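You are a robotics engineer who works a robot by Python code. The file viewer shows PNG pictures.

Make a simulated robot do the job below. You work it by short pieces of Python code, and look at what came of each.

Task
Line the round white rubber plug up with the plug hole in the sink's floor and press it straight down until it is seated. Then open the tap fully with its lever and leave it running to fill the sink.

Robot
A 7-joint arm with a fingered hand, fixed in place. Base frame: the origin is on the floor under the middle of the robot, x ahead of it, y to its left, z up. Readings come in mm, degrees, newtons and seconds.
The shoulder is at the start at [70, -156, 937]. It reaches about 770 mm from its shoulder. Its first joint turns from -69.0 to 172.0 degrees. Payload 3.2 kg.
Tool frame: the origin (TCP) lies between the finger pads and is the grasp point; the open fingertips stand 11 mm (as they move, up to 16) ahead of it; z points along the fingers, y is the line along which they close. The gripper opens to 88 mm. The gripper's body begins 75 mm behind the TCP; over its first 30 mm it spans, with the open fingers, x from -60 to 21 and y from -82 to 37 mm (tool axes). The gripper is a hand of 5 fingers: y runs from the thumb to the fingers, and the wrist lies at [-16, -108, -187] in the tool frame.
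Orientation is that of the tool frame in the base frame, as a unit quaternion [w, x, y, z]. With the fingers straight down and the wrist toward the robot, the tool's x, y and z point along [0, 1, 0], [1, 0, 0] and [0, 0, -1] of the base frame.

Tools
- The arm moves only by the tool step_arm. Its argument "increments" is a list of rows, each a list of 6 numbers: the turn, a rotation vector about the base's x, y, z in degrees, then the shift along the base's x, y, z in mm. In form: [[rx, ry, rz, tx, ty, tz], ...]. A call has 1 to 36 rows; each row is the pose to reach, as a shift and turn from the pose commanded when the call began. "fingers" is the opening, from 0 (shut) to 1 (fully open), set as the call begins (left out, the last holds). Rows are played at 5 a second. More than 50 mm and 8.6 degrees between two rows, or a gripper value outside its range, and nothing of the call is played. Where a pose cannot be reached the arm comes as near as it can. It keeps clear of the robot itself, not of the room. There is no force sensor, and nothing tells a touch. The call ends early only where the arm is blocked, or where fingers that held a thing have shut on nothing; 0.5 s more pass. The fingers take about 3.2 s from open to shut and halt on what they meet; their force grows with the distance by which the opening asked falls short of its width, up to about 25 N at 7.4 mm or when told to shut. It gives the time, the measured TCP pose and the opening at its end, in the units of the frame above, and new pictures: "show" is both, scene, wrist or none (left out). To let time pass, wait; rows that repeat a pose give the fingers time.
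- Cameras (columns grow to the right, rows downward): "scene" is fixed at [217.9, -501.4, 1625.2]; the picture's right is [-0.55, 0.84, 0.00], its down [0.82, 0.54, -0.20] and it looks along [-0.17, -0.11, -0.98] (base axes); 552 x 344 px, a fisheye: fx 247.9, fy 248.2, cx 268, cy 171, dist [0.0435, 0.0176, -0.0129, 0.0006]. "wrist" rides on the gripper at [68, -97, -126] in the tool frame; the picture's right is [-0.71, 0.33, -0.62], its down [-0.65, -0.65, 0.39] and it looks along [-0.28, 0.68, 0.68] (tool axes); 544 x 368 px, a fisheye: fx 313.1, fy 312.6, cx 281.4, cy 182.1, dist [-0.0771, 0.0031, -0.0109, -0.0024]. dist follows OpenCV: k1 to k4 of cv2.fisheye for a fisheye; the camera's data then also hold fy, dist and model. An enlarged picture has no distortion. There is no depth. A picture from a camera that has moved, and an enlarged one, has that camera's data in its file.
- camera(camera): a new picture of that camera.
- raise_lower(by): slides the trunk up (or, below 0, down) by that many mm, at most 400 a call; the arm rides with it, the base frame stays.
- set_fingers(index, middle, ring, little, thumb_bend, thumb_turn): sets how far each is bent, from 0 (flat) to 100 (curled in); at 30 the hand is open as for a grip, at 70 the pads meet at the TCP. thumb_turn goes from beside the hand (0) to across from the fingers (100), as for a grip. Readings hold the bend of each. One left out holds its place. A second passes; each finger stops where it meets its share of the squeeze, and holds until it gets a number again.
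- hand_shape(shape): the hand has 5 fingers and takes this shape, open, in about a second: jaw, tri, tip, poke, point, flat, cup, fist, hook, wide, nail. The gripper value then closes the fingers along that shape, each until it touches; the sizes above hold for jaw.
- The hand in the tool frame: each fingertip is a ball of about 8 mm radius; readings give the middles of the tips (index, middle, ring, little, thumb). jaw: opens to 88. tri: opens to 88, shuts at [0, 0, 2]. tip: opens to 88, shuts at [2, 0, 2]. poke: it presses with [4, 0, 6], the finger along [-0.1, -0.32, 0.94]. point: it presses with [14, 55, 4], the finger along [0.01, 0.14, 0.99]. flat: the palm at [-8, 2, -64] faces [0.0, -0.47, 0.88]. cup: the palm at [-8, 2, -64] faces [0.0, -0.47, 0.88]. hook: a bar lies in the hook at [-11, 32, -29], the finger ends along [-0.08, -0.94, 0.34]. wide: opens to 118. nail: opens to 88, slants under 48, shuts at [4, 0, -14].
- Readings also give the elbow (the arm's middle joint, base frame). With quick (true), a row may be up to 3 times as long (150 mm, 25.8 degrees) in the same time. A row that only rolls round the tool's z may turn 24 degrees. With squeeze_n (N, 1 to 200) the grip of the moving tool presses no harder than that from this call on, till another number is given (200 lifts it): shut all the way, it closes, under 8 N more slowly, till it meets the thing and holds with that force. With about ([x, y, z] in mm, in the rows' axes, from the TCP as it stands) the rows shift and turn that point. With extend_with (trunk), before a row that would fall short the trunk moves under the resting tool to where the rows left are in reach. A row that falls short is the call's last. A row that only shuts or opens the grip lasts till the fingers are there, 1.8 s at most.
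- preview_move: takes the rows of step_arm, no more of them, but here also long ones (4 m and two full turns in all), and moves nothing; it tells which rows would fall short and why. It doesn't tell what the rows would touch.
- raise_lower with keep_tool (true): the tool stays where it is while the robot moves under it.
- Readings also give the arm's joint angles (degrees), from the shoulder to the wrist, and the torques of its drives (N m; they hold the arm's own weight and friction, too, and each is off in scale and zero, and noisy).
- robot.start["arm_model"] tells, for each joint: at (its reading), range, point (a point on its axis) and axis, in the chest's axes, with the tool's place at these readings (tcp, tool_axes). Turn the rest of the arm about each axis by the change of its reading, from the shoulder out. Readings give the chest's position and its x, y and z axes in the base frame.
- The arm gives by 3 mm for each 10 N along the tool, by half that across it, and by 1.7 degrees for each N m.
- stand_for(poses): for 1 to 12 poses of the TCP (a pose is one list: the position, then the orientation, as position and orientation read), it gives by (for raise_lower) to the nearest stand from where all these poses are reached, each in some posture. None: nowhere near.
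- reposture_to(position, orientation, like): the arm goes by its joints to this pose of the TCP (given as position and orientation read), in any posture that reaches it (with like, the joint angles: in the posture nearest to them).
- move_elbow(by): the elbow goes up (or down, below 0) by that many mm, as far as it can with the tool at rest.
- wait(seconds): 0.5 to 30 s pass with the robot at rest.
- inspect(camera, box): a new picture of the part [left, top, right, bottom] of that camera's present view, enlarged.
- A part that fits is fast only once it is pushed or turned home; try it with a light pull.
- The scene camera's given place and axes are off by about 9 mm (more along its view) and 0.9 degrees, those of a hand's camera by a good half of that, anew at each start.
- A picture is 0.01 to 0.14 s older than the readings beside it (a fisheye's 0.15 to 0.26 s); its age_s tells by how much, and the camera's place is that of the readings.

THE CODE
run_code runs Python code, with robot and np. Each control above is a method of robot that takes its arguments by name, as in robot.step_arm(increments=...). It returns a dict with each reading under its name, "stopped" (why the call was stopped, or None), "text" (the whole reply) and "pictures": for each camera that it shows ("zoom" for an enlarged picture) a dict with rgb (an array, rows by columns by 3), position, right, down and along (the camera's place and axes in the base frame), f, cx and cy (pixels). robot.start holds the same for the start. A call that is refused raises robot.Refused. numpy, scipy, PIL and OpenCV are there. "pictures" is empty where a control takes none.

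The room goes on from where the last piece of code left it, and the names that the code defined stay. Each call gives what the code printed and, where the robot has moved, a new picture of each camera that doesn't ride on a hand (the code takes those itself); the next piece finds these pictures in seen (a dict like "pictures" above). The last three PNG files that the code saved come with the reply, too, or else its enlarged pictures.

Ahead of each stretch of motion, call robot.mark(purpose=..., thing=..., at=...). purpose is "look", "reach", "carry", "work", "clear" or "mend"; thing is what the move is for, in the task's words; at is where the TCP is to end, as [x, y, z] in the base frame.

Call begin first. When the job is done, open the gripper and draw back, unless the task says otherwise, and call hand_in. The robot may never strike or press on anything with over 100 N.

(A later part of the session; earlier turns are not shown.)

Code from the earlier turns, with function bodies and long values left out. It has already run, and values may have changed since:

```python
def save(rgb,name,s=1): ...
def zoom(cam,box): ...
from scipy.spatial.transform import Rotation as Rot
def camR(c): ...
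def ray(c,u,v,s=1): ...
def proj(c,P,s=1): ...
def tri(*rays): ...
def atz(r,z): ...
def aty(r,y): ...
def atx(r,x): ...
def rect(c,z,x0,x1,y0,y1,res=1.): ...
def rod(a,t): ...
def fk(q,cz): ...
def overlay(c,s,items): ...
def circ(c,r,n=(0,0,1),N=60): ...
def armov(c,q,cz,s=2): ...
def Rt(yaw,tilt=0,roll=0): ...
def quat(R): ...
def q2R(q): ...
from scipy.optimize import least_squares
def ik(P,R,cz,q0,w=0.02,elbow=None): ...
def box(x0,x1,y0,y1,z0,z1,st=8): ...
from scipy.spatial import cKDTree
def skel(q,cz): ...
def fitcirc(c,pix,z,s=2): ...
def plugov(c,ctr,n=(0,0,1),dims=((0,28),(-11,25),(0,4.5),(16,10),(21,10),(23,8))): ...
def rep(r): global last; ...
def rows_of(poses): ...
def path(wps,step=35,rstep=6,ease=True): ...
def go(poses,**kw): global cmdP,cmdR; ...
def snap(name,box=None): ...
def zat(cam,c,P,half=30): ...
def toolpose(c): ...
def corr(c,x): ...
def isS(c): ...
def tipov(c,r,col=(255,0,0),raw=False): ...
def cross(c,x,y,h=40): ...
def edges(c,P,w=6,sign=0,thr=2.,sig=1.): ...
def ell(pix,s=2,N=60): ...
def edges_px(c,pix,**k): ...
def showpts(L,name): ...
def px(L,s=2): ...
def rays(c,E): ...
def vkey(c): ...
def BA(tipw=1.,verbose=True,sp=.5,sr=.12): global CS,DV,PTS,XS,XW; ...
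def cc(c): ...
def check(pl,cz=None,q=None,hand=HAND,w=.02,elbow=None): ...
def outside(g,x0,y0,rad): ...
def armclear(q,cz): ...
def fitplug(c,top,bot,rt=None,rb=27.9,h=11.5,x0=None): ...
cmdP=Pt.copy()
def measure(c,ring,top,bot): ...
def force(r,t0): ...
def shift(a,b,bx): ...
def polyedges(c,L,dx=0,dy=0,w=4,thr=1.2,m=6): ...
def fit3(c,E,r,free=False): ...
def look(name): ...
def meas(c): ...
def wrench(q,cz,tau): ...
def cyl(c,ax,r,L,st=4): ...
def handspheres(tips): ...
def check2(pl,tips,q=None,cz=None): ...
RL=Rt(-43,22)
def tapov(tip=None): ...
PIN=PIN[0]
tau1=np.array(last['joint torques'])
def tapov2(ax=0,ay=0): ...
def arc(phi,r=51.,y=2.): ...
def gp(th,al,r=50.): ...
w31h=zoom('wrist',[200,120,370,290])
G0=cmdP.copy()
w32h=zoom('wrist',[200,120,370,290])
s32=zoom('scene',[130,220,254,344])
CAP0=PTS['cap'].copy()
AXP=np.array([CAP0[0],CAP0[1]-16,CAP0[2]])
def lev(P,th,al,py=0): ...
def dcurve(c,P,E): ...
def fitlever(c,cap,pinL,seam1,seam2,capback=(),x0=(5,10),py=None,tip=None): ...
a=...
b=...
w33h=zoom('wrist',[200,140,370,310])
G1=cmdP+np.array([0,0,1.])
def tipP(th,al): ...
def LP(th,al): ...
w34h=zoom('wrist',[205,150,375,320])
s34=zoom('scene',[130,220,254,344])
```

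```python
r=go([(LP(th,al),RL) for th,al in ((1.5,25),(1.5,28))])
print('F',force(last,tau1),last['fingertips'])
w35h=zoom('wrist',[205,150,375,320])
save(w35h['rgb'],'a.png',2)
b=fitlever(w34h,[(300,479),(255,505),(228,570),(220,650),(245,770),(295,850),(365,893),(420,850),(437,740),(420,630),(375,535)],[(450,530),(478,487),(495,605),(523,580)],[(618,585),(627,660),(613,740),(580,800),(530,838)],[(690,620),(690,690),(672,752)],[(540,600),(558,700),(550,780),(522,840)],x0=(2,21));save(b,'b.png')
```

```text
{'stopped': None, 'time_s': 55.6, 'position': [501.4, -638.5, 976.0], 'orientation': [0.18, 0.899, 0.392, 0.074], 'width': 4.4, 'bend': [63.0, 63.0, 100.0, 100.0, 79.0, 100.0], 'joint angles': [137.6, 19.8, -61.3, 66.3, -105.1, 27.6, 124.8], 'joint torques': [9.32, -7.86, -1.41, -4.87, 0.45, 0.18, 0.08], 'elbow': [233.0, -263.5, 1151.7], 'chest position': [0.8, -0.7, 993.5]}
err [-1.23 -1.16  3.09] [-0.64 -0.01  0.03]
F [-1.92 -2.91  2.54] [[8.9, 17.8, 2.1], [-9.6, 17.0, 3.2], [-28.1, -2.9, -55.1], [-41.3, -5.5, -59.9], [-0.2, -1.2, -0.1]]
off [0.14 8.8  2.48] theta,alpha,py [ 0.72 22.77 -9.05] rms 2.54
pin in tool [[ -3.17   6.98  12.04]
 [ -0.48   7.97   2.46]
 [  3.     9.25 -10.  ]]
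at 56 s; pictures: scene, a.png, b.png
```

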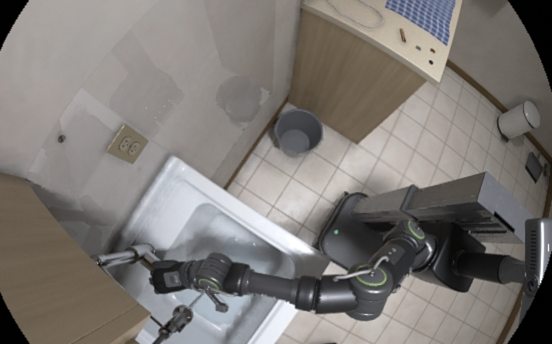

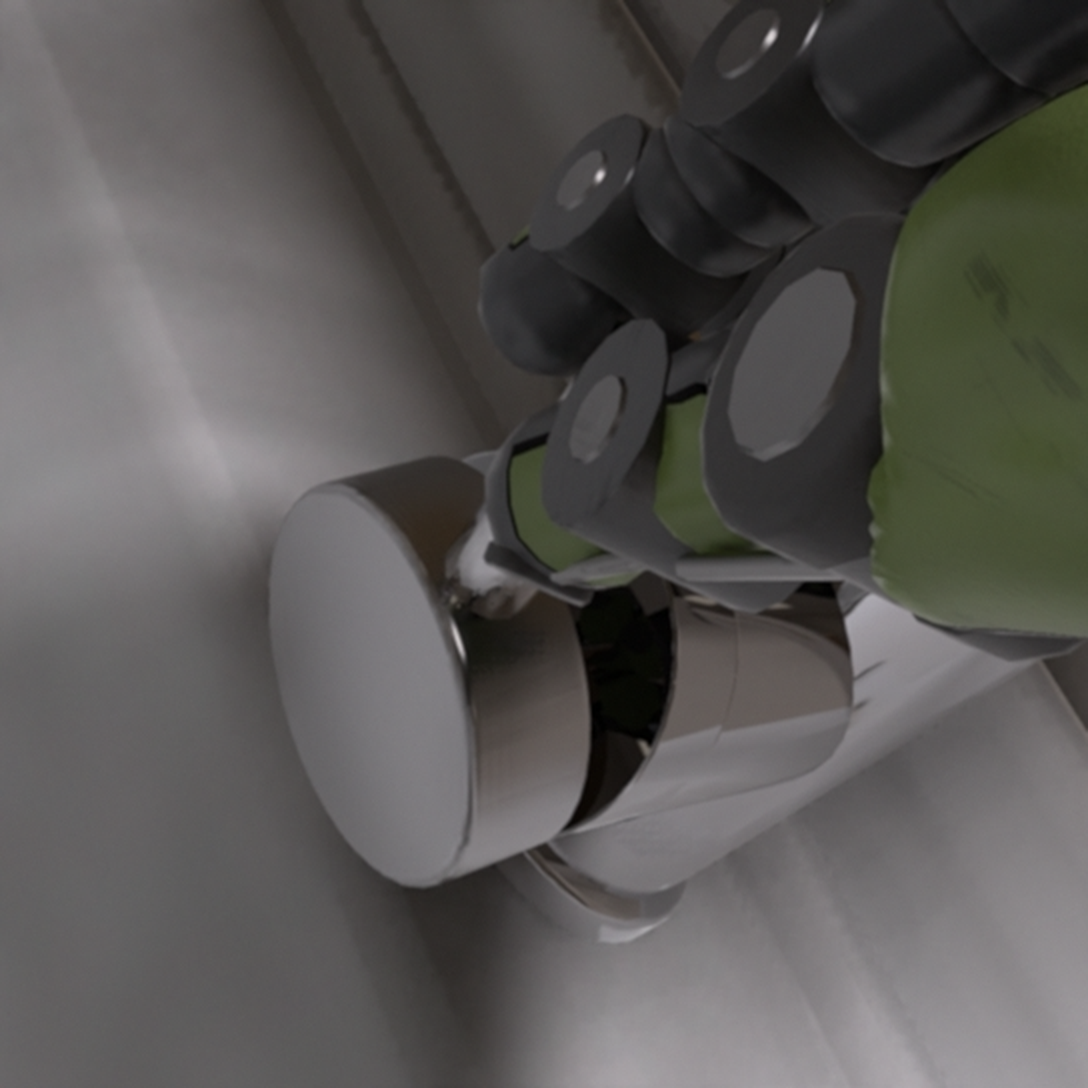

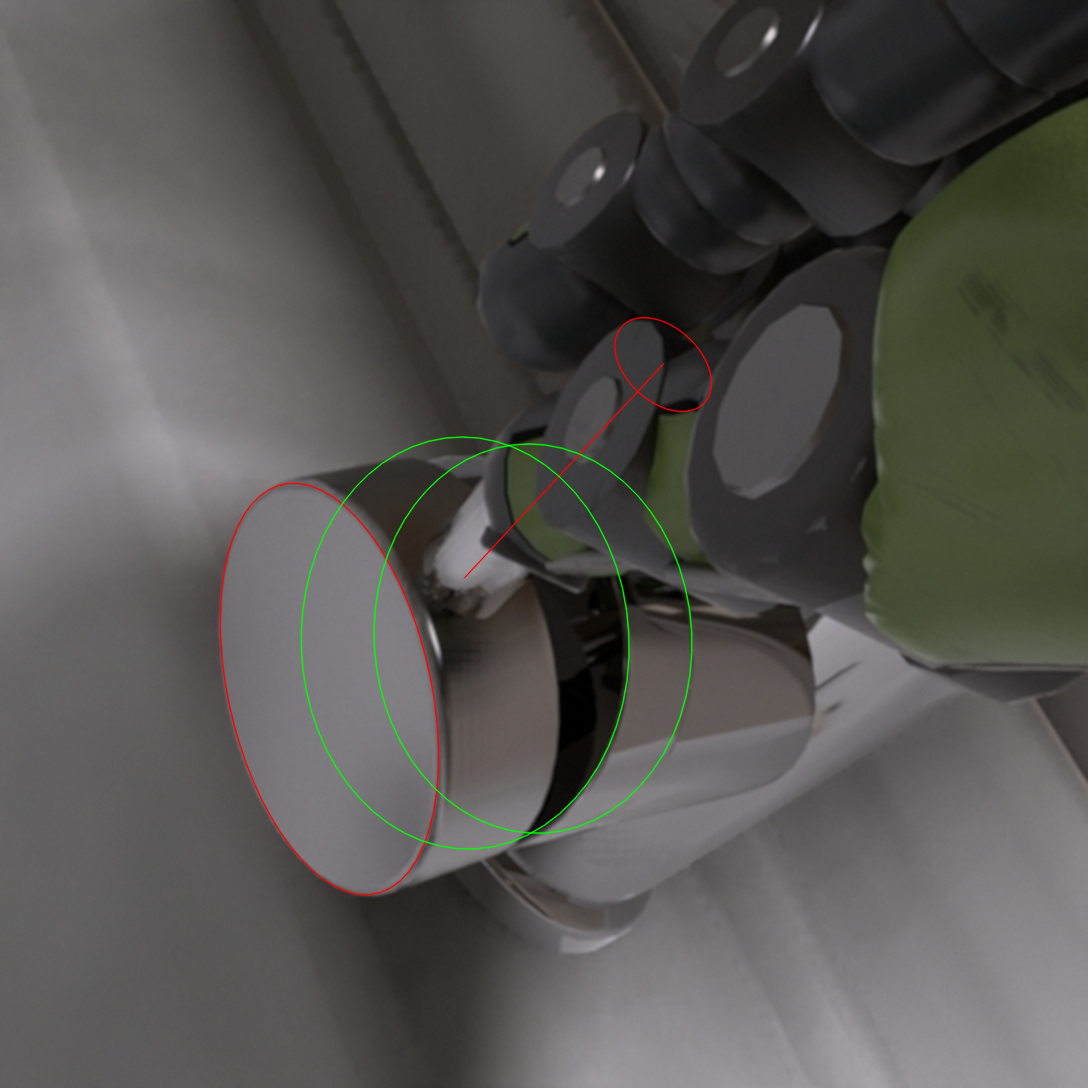

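```python
r=go([(LP(th,al),RL) for th,al in ((1.5,31),(1.5,34))])
print('F',force(last,tau1),last['fingertips'])
w36h=zoom('wrist',[205,150,375,320])
save(w36h['rgb'],'a.png',2)
```

```text
{'stopped': None, 'time_s': 60.4, 'position': [500.8, -638.7, 976.5], 'orientation': [0.184, 0.899, 0.391, 0.076], 'width': 5.5, 'bend': [62.0, 60.0, 100.0, 100.0, 79.0, 100.0], 'joint angles': [138.5, 19.2, -60.6, 68.1, -104.1, 26.2, 123.0], 'joint torques': [6.68, -6.91, 0.64, -2.2, -0.12, 1.65, 0.08], 'elbow': [233.4, -261.1, 1154.0], 'chest position': [0.0, -2.3, 992.7]}
err [-1.94 -6.24  7.86] [-0.95 -0.41 -0.07]
F [-0.06 -8.78  7.99] [[10.4, 18.9, 3.3], [-10.6, 18.7, 3.4], [-28.1, -2.9, -55.1], [-41.3, -5.5, -59.9], [-0.4, -0.1, -0.8]]
at 60 s; pictures: scene, a.png
```

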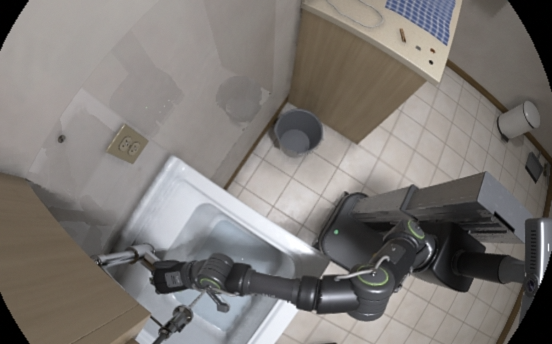

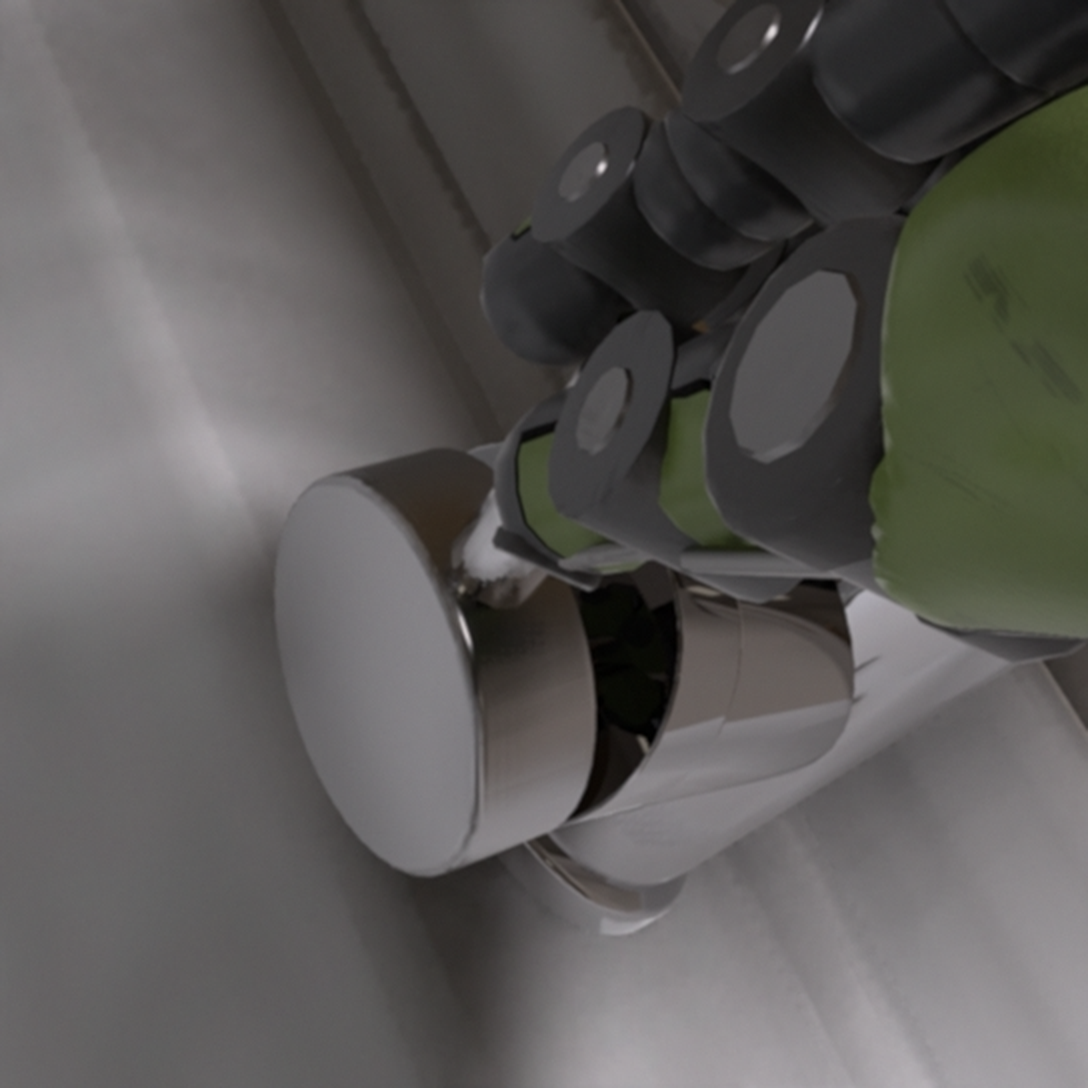

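```python
robot.mark(purpose='clear',thing="tap's lever",at=[370,-520,1070])
r=go([(LP(1.5,al),RL) for al in (32,30.5,29.5,29)],fingers=0.6,squeeze_n=200)
print('F',force(last,tau1),last['fingertips'])
w37h=zoom('wrist',[205,150,375,320]);save(w37h['rgb'],'a.png',2)
pout=path([(cmdP+[-1,13,27],RL),([450,-590,1030],Rt(-42,20)),([370,-520,1070],Rt(-38,18))],step=30)
tips60=[[9.8,33,2.5],[-9.5,35,3.3],[-28.0,-3.6,-47.9],[-41.7,-7.5,-53.1],[0,-35,2.2]]
check2(pout,tips60);
```

```text
{'stopped': None, 'time_s': 61.7, 'position': [502.7, -638.3, 971.7], 'orientation': [0.177, 0.899, 0.393, 0.074], 'width': 54.1, 'bend': [36.0, 39.0, 97.0, 98.0, 51.0, 100.0], 'joint angles': [137.7, 19.8, -61.0, 66.9, -104.7, 27.6, 124.1], 'joint torques': [10.63, -6.89, -3.55, -6.08, 0.37, -0.51, 0.0], 'elbow': [230.5, -264.5, 1150.6], 'chest position': [0.3, -1.4, 992.0]}
err [ 0.06 -1.81 -0.53] [-0.34  0.15  0.16]
F [ 1.12 -1.53 -1.18] [[10.0, 43.4, 0.0], [-9.3, 41.9, 2.2], [-27.6, -4.2, -49.8], [-41.4, -6.9, -55.7], [-0.2, -30.8, 3.1]]
[ 502. -631.  986.] [ 138.   18.  -63.   67. -106.   29.  128.] 0.0 arm 142 {'body': 63, 'hub': 29, 'pin': 7, 'spray': 32, 'rim': 104}
[ 499. -619. 1005.] [ 139.   14.  -65.   69. -107.   31.  130.] 0.0 arm 148 {'body': 78, 'hub': 50, 'pin': 21, 'spray': 29, 'rim': 126}
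[ 480. -607. 1017.] [ 144.   11.  -66.   75. -108.   33.  128.] 0.0 arm 154 {'body': 93, 'hub': 66, 'pin': 37, 'spray': 33, 'rim': 141}
[ 455. -593. 1028.] [ 148.    7.  -68.   82. -109.   35.  125.] 0.0 arm 159 {'body': 111, 'hub': 85, 'pin': 62, 'spray': 37, 'rim': 155}
[ 435. -579. 1038.] [ 152.    4.  -69.   87. -110.   36.  124.] 0.0 arm 163 {'body': 131, 'hub': 107, 'pin': 87, 'spray': 42, 'rim': 171}
[ 416. -563. 1048.] [ 155.   -0.  -71.   92. -111.   38.  122.] 0.0 arm 167 {'body': 152, 'hub': 130, 'pin': 112, 'spray': 54, 'rim': 182}
[ 397. -547. 1057.] [ 158.   -4.  -72.   96. -112.   41.  121.] 0.0 arm 171 {'body': 175, 'hub': 154, 'pin': 138, 'spray': 69, 'rim': 176}
[ 379. -529. 1066.] [ 161.   -8.  -73.  100. -114.   43.  120.] 0.0 arm 175 {'body': 199, 'hub': 179, 'pin': 164, 'spray': 88, 'rim': 170}
[ 370. -520. 1070.] [ 163.  -10.  -74.  102. -114.   44.  119.] 0.0 arm 177 {'body': 211, 'hub': 191, 'pin': 178, 'spray': 99, 'rim': 168}
at 62 s; pictures: scene, a.png
```

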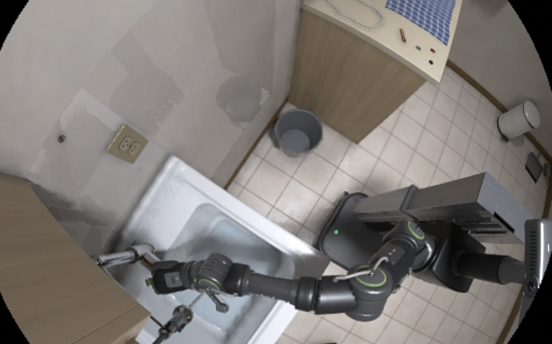

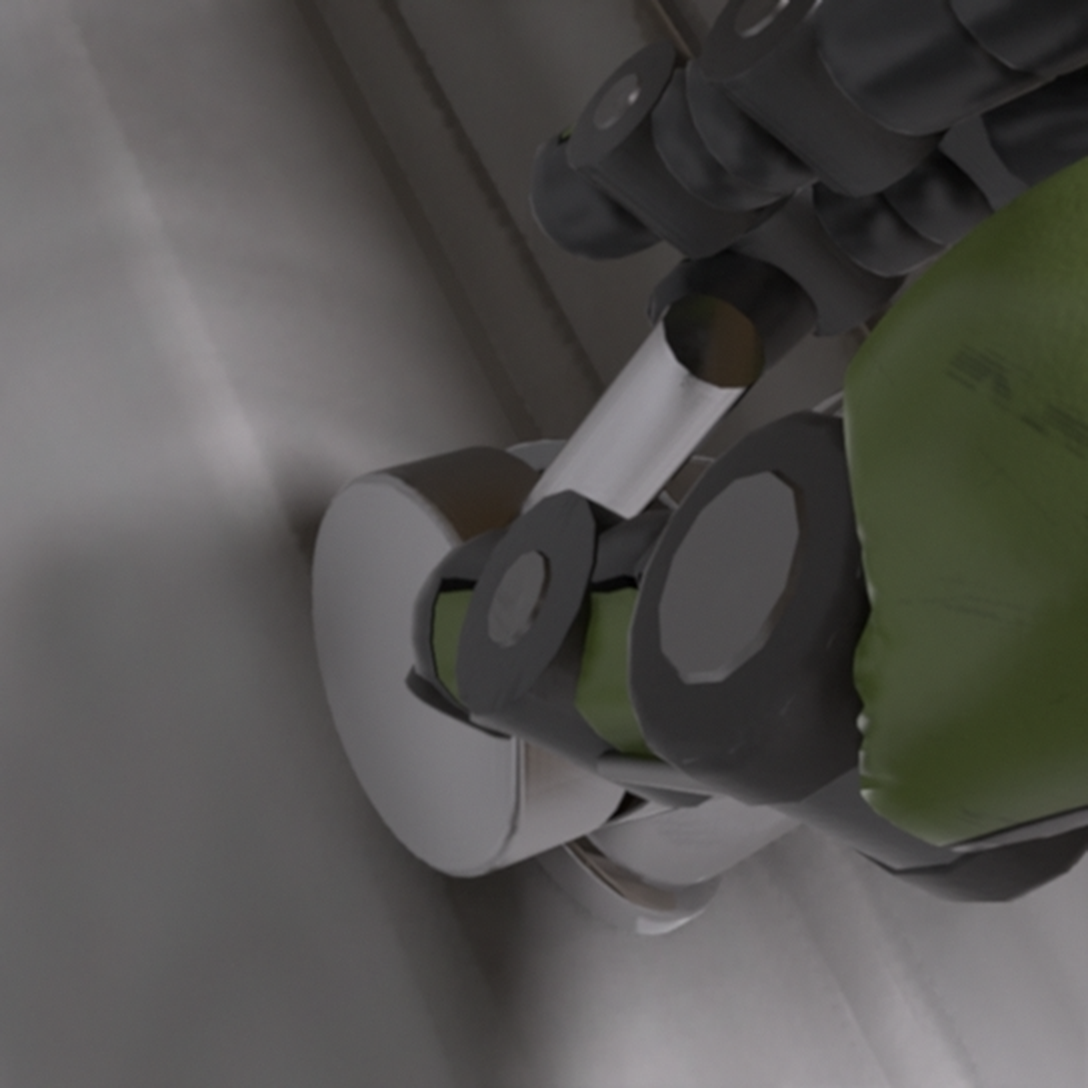

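```python
robot.mark(purpose='clear',thing="tap's lever",at=[320,-615,1070])
pout=path([(cmdP+[-1,10,30],RL),([440,-618,1035],Rt(-43,18)),([320,-615,1070],Rt(-43,8))],step=30)
r=go(pout,fingers=1.0)
w38=snap('v38')
w38t=zat('wrist',cc(w38),[507,-670,965],45)
s38=zoom('scene',[120,200,264,344]);s38l=zoom('scene',[135,245,177,287]);s38d=zoom('scene',[189,246,235,292])
save(s38['rgb'],'a.png',2);save(overlay(cc(w38t),2,[(lev(circ(CAP0,22.4,(0,1,0)),0,28,-6),(255,0,0)),(lev(circ(PIN,5),0,28,-6),(255,0,0))]),'b.png')
save(np.hstack([s38l['rgb'],s38d['rgb']]),'c.png',1.4)
```

```text
{'stopped': None, 'time_s': 64.7, 'position': [321.3, -615.5, 1070.3], 'orientation': [0.067, 0.914, 0.4, 0.028], 'width': 86.6, 'bend': [31.0, 30.0, 95.0, 97.0, 30.0, 98.0], 'joint angles': [155.1, 12.1, -85.5, 73.9, -122.9, 59.2, 129.3], 'joint torques': [5.25, -9.0, -3.1, -6.04, 0.53, -0.46, 0.1], 'elbow': [171.5, -231.6, 1206.2], 'chest position': [1.1, -1.1, 991.9]}
err [ 1.3 -0.5  0.3] [-0.32 -0.14  0.26]
at 65 s; pictures: scene, a.png, b.png, c.png
```

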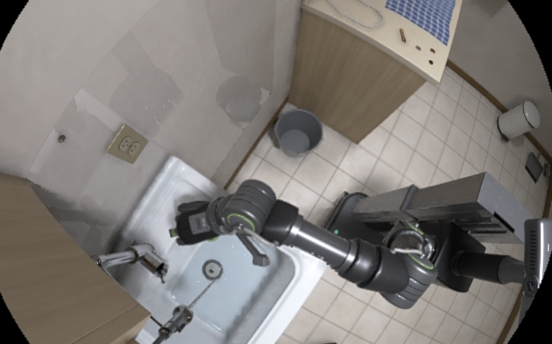

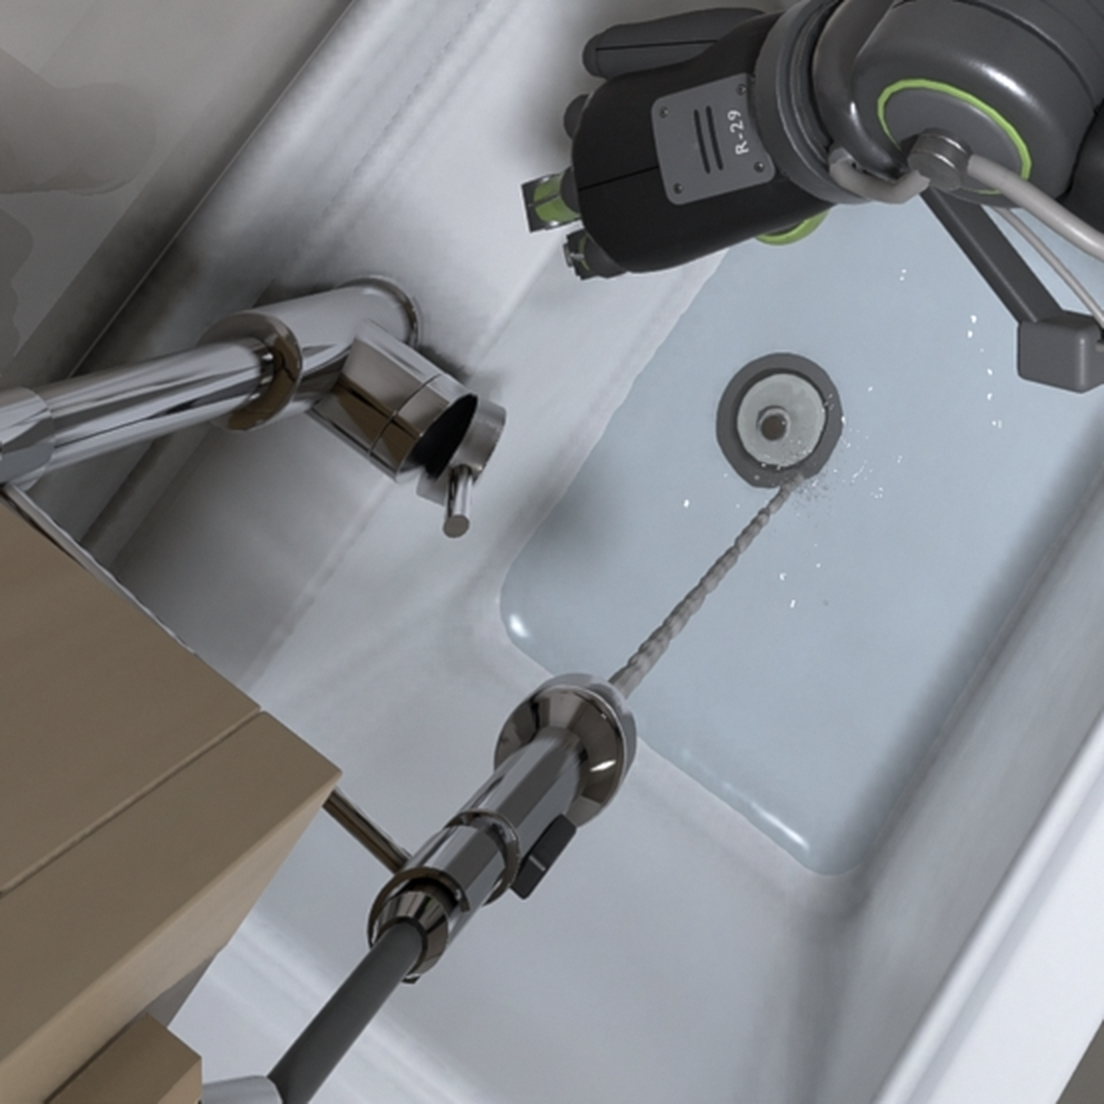

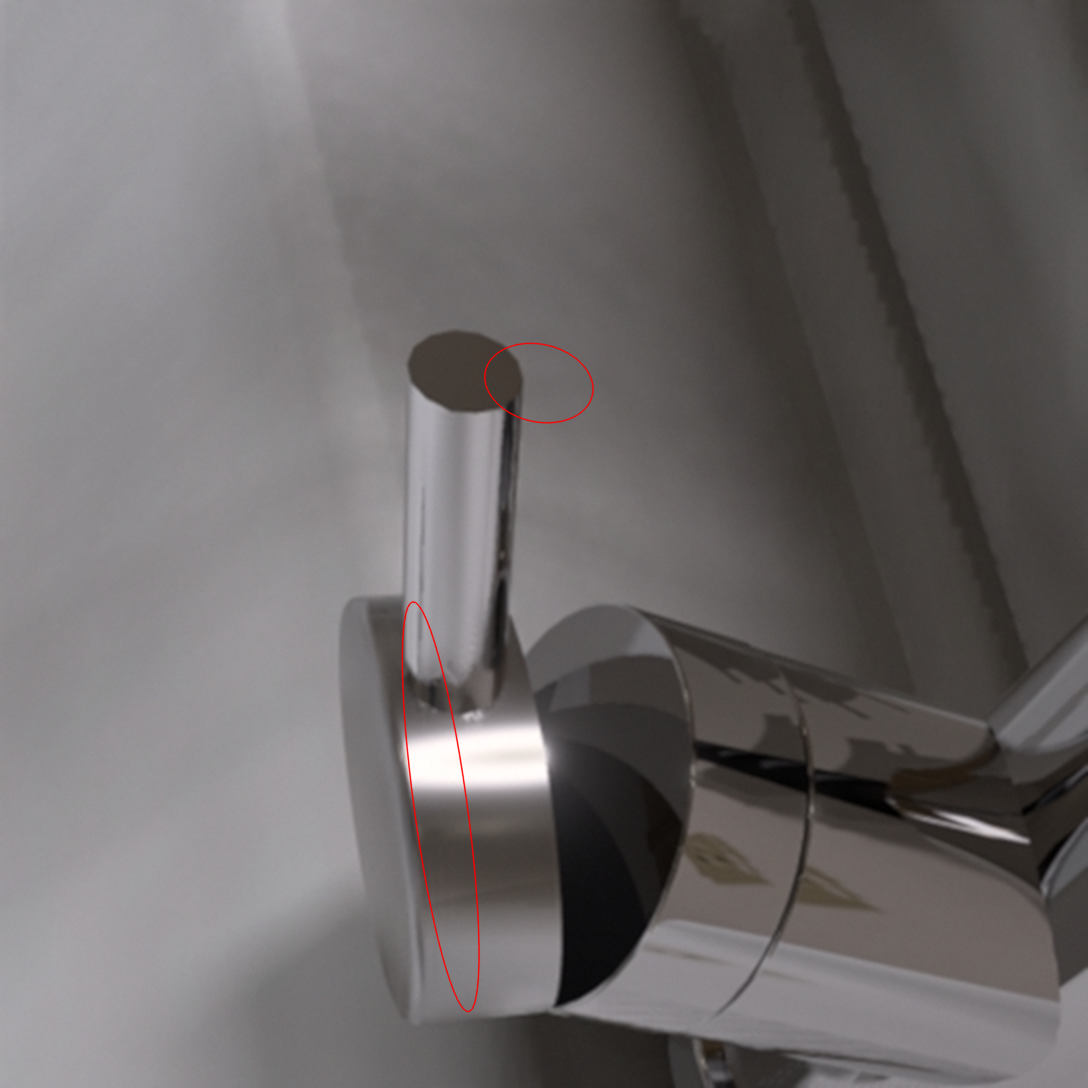

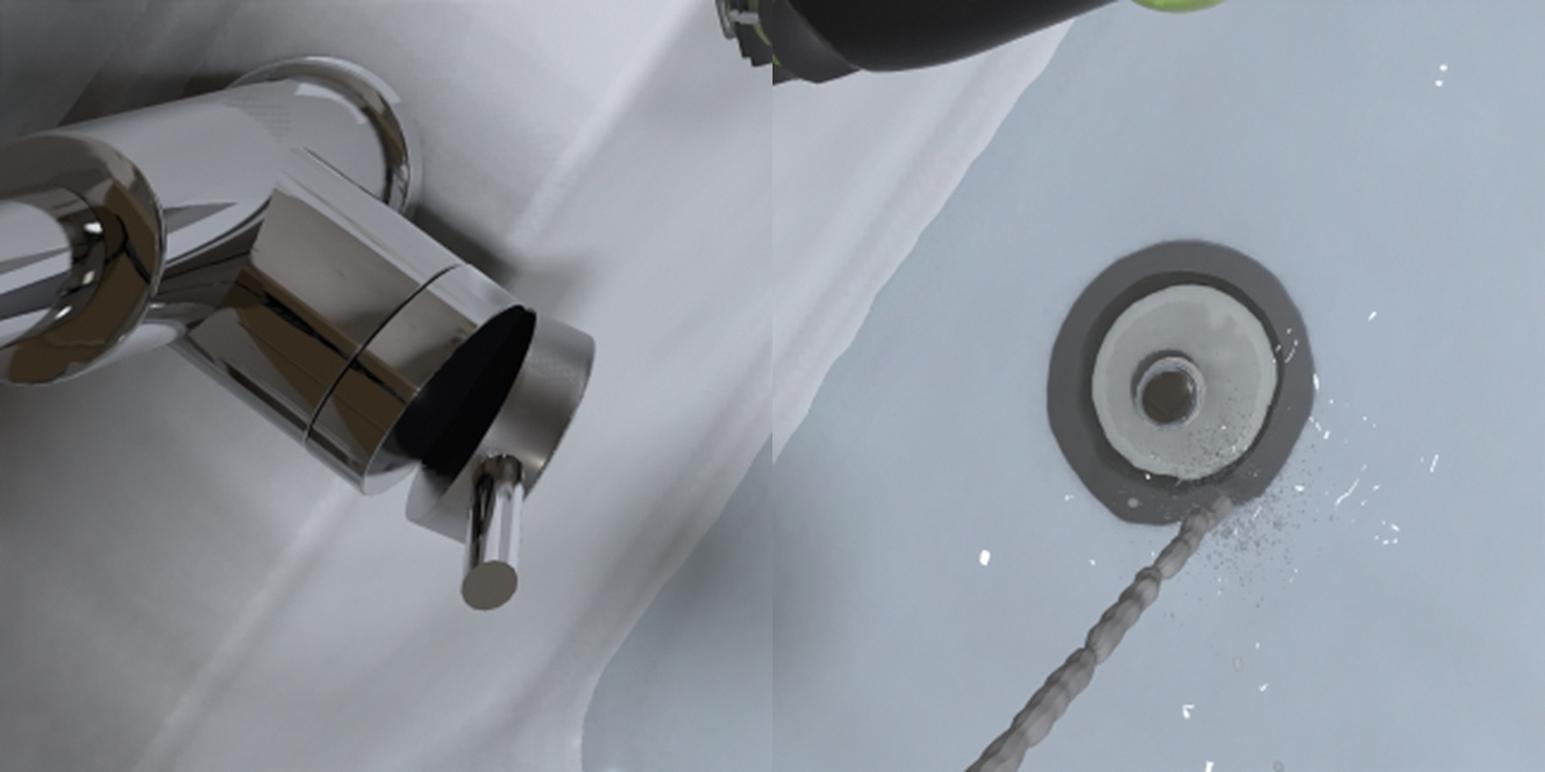

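```python
a0=zoom('scene',[150,230,264,344])
r=robot.wait(seconds=15)
a1=zoom('scene',[150,230,264,344]);l1=zoom('scene',[135,245,177,287]);d1=zoom('scene',[189,246,235,292])
print('lever tip shift px',shift(s38l,l1,[(640,760,780,900)]))
save(np.vstack([np.hstack([a0['rgb'],a1['rgb']]),np.hstack([l1['rgb'],d1['rgb']])]),'a.png',1.2)
```

```text
lever tip shift px [-0.01  0.01]
at 80 s; pictures: scene, a.png
```

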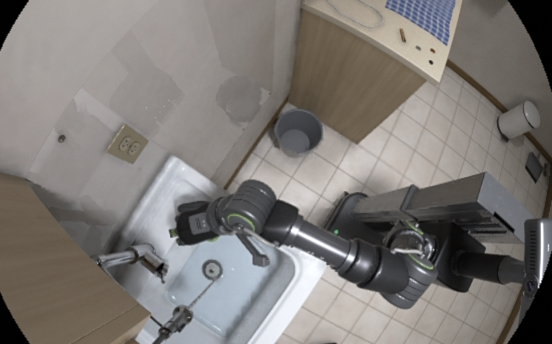

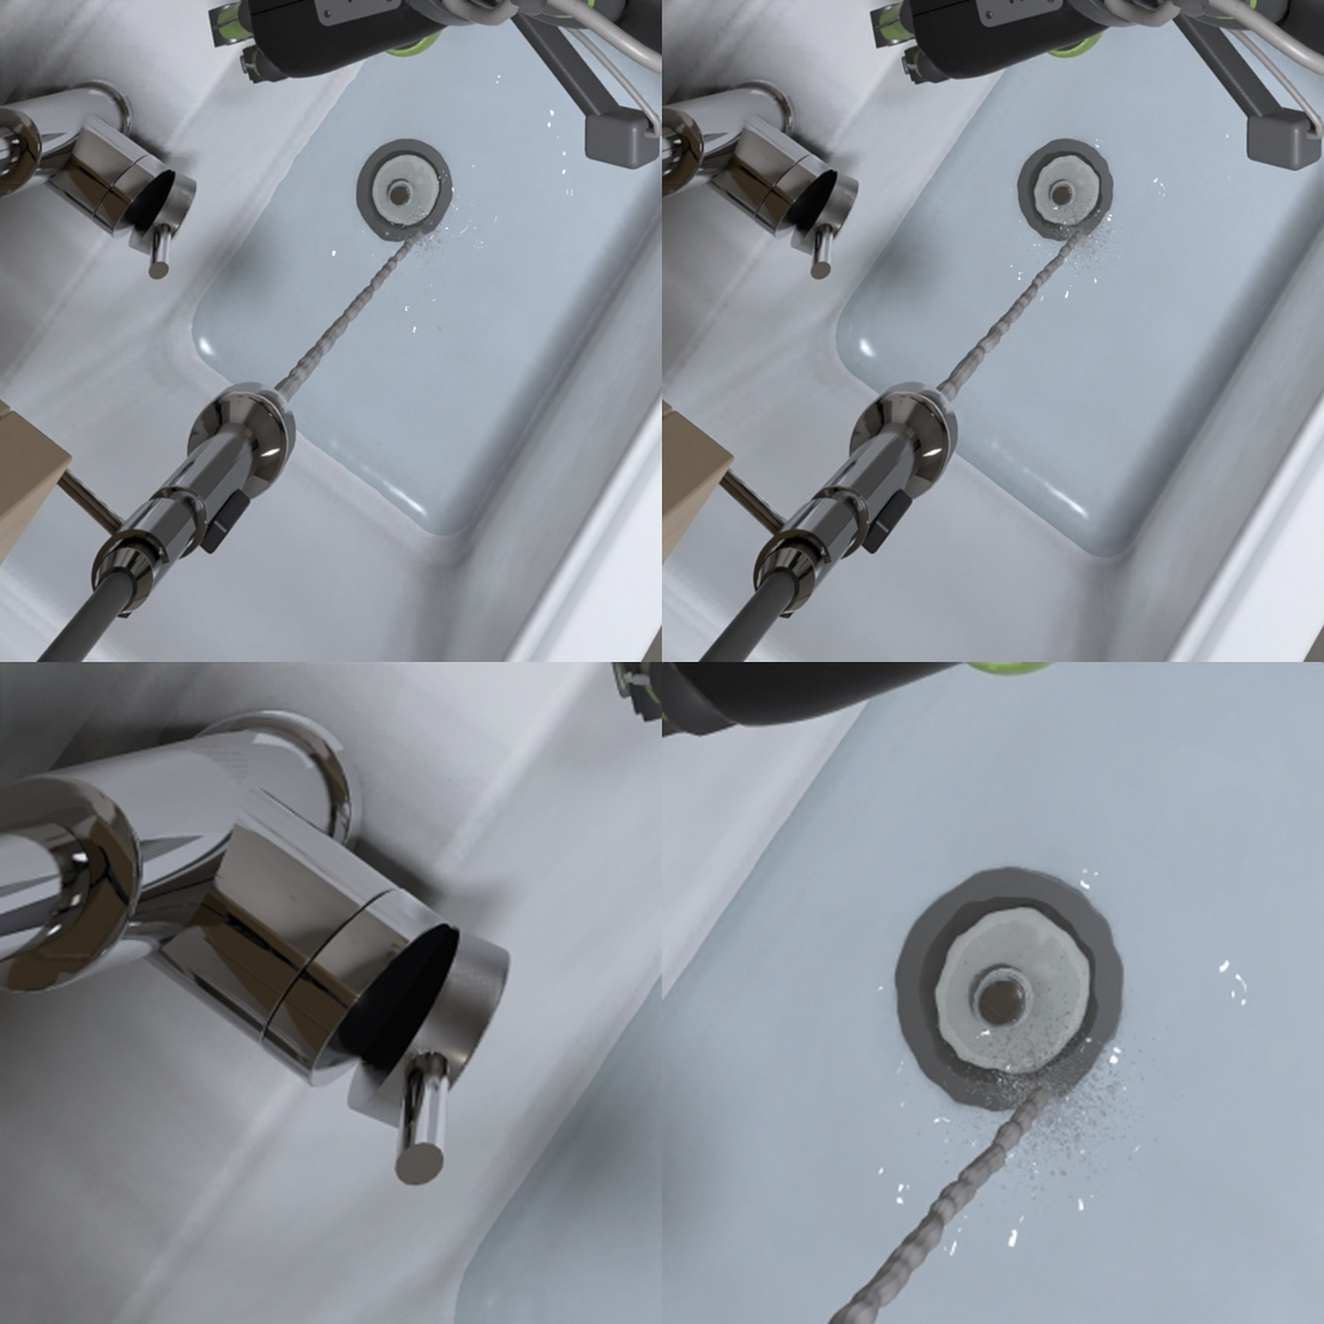

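Request:
hand_in()

```text
Handed in.
```

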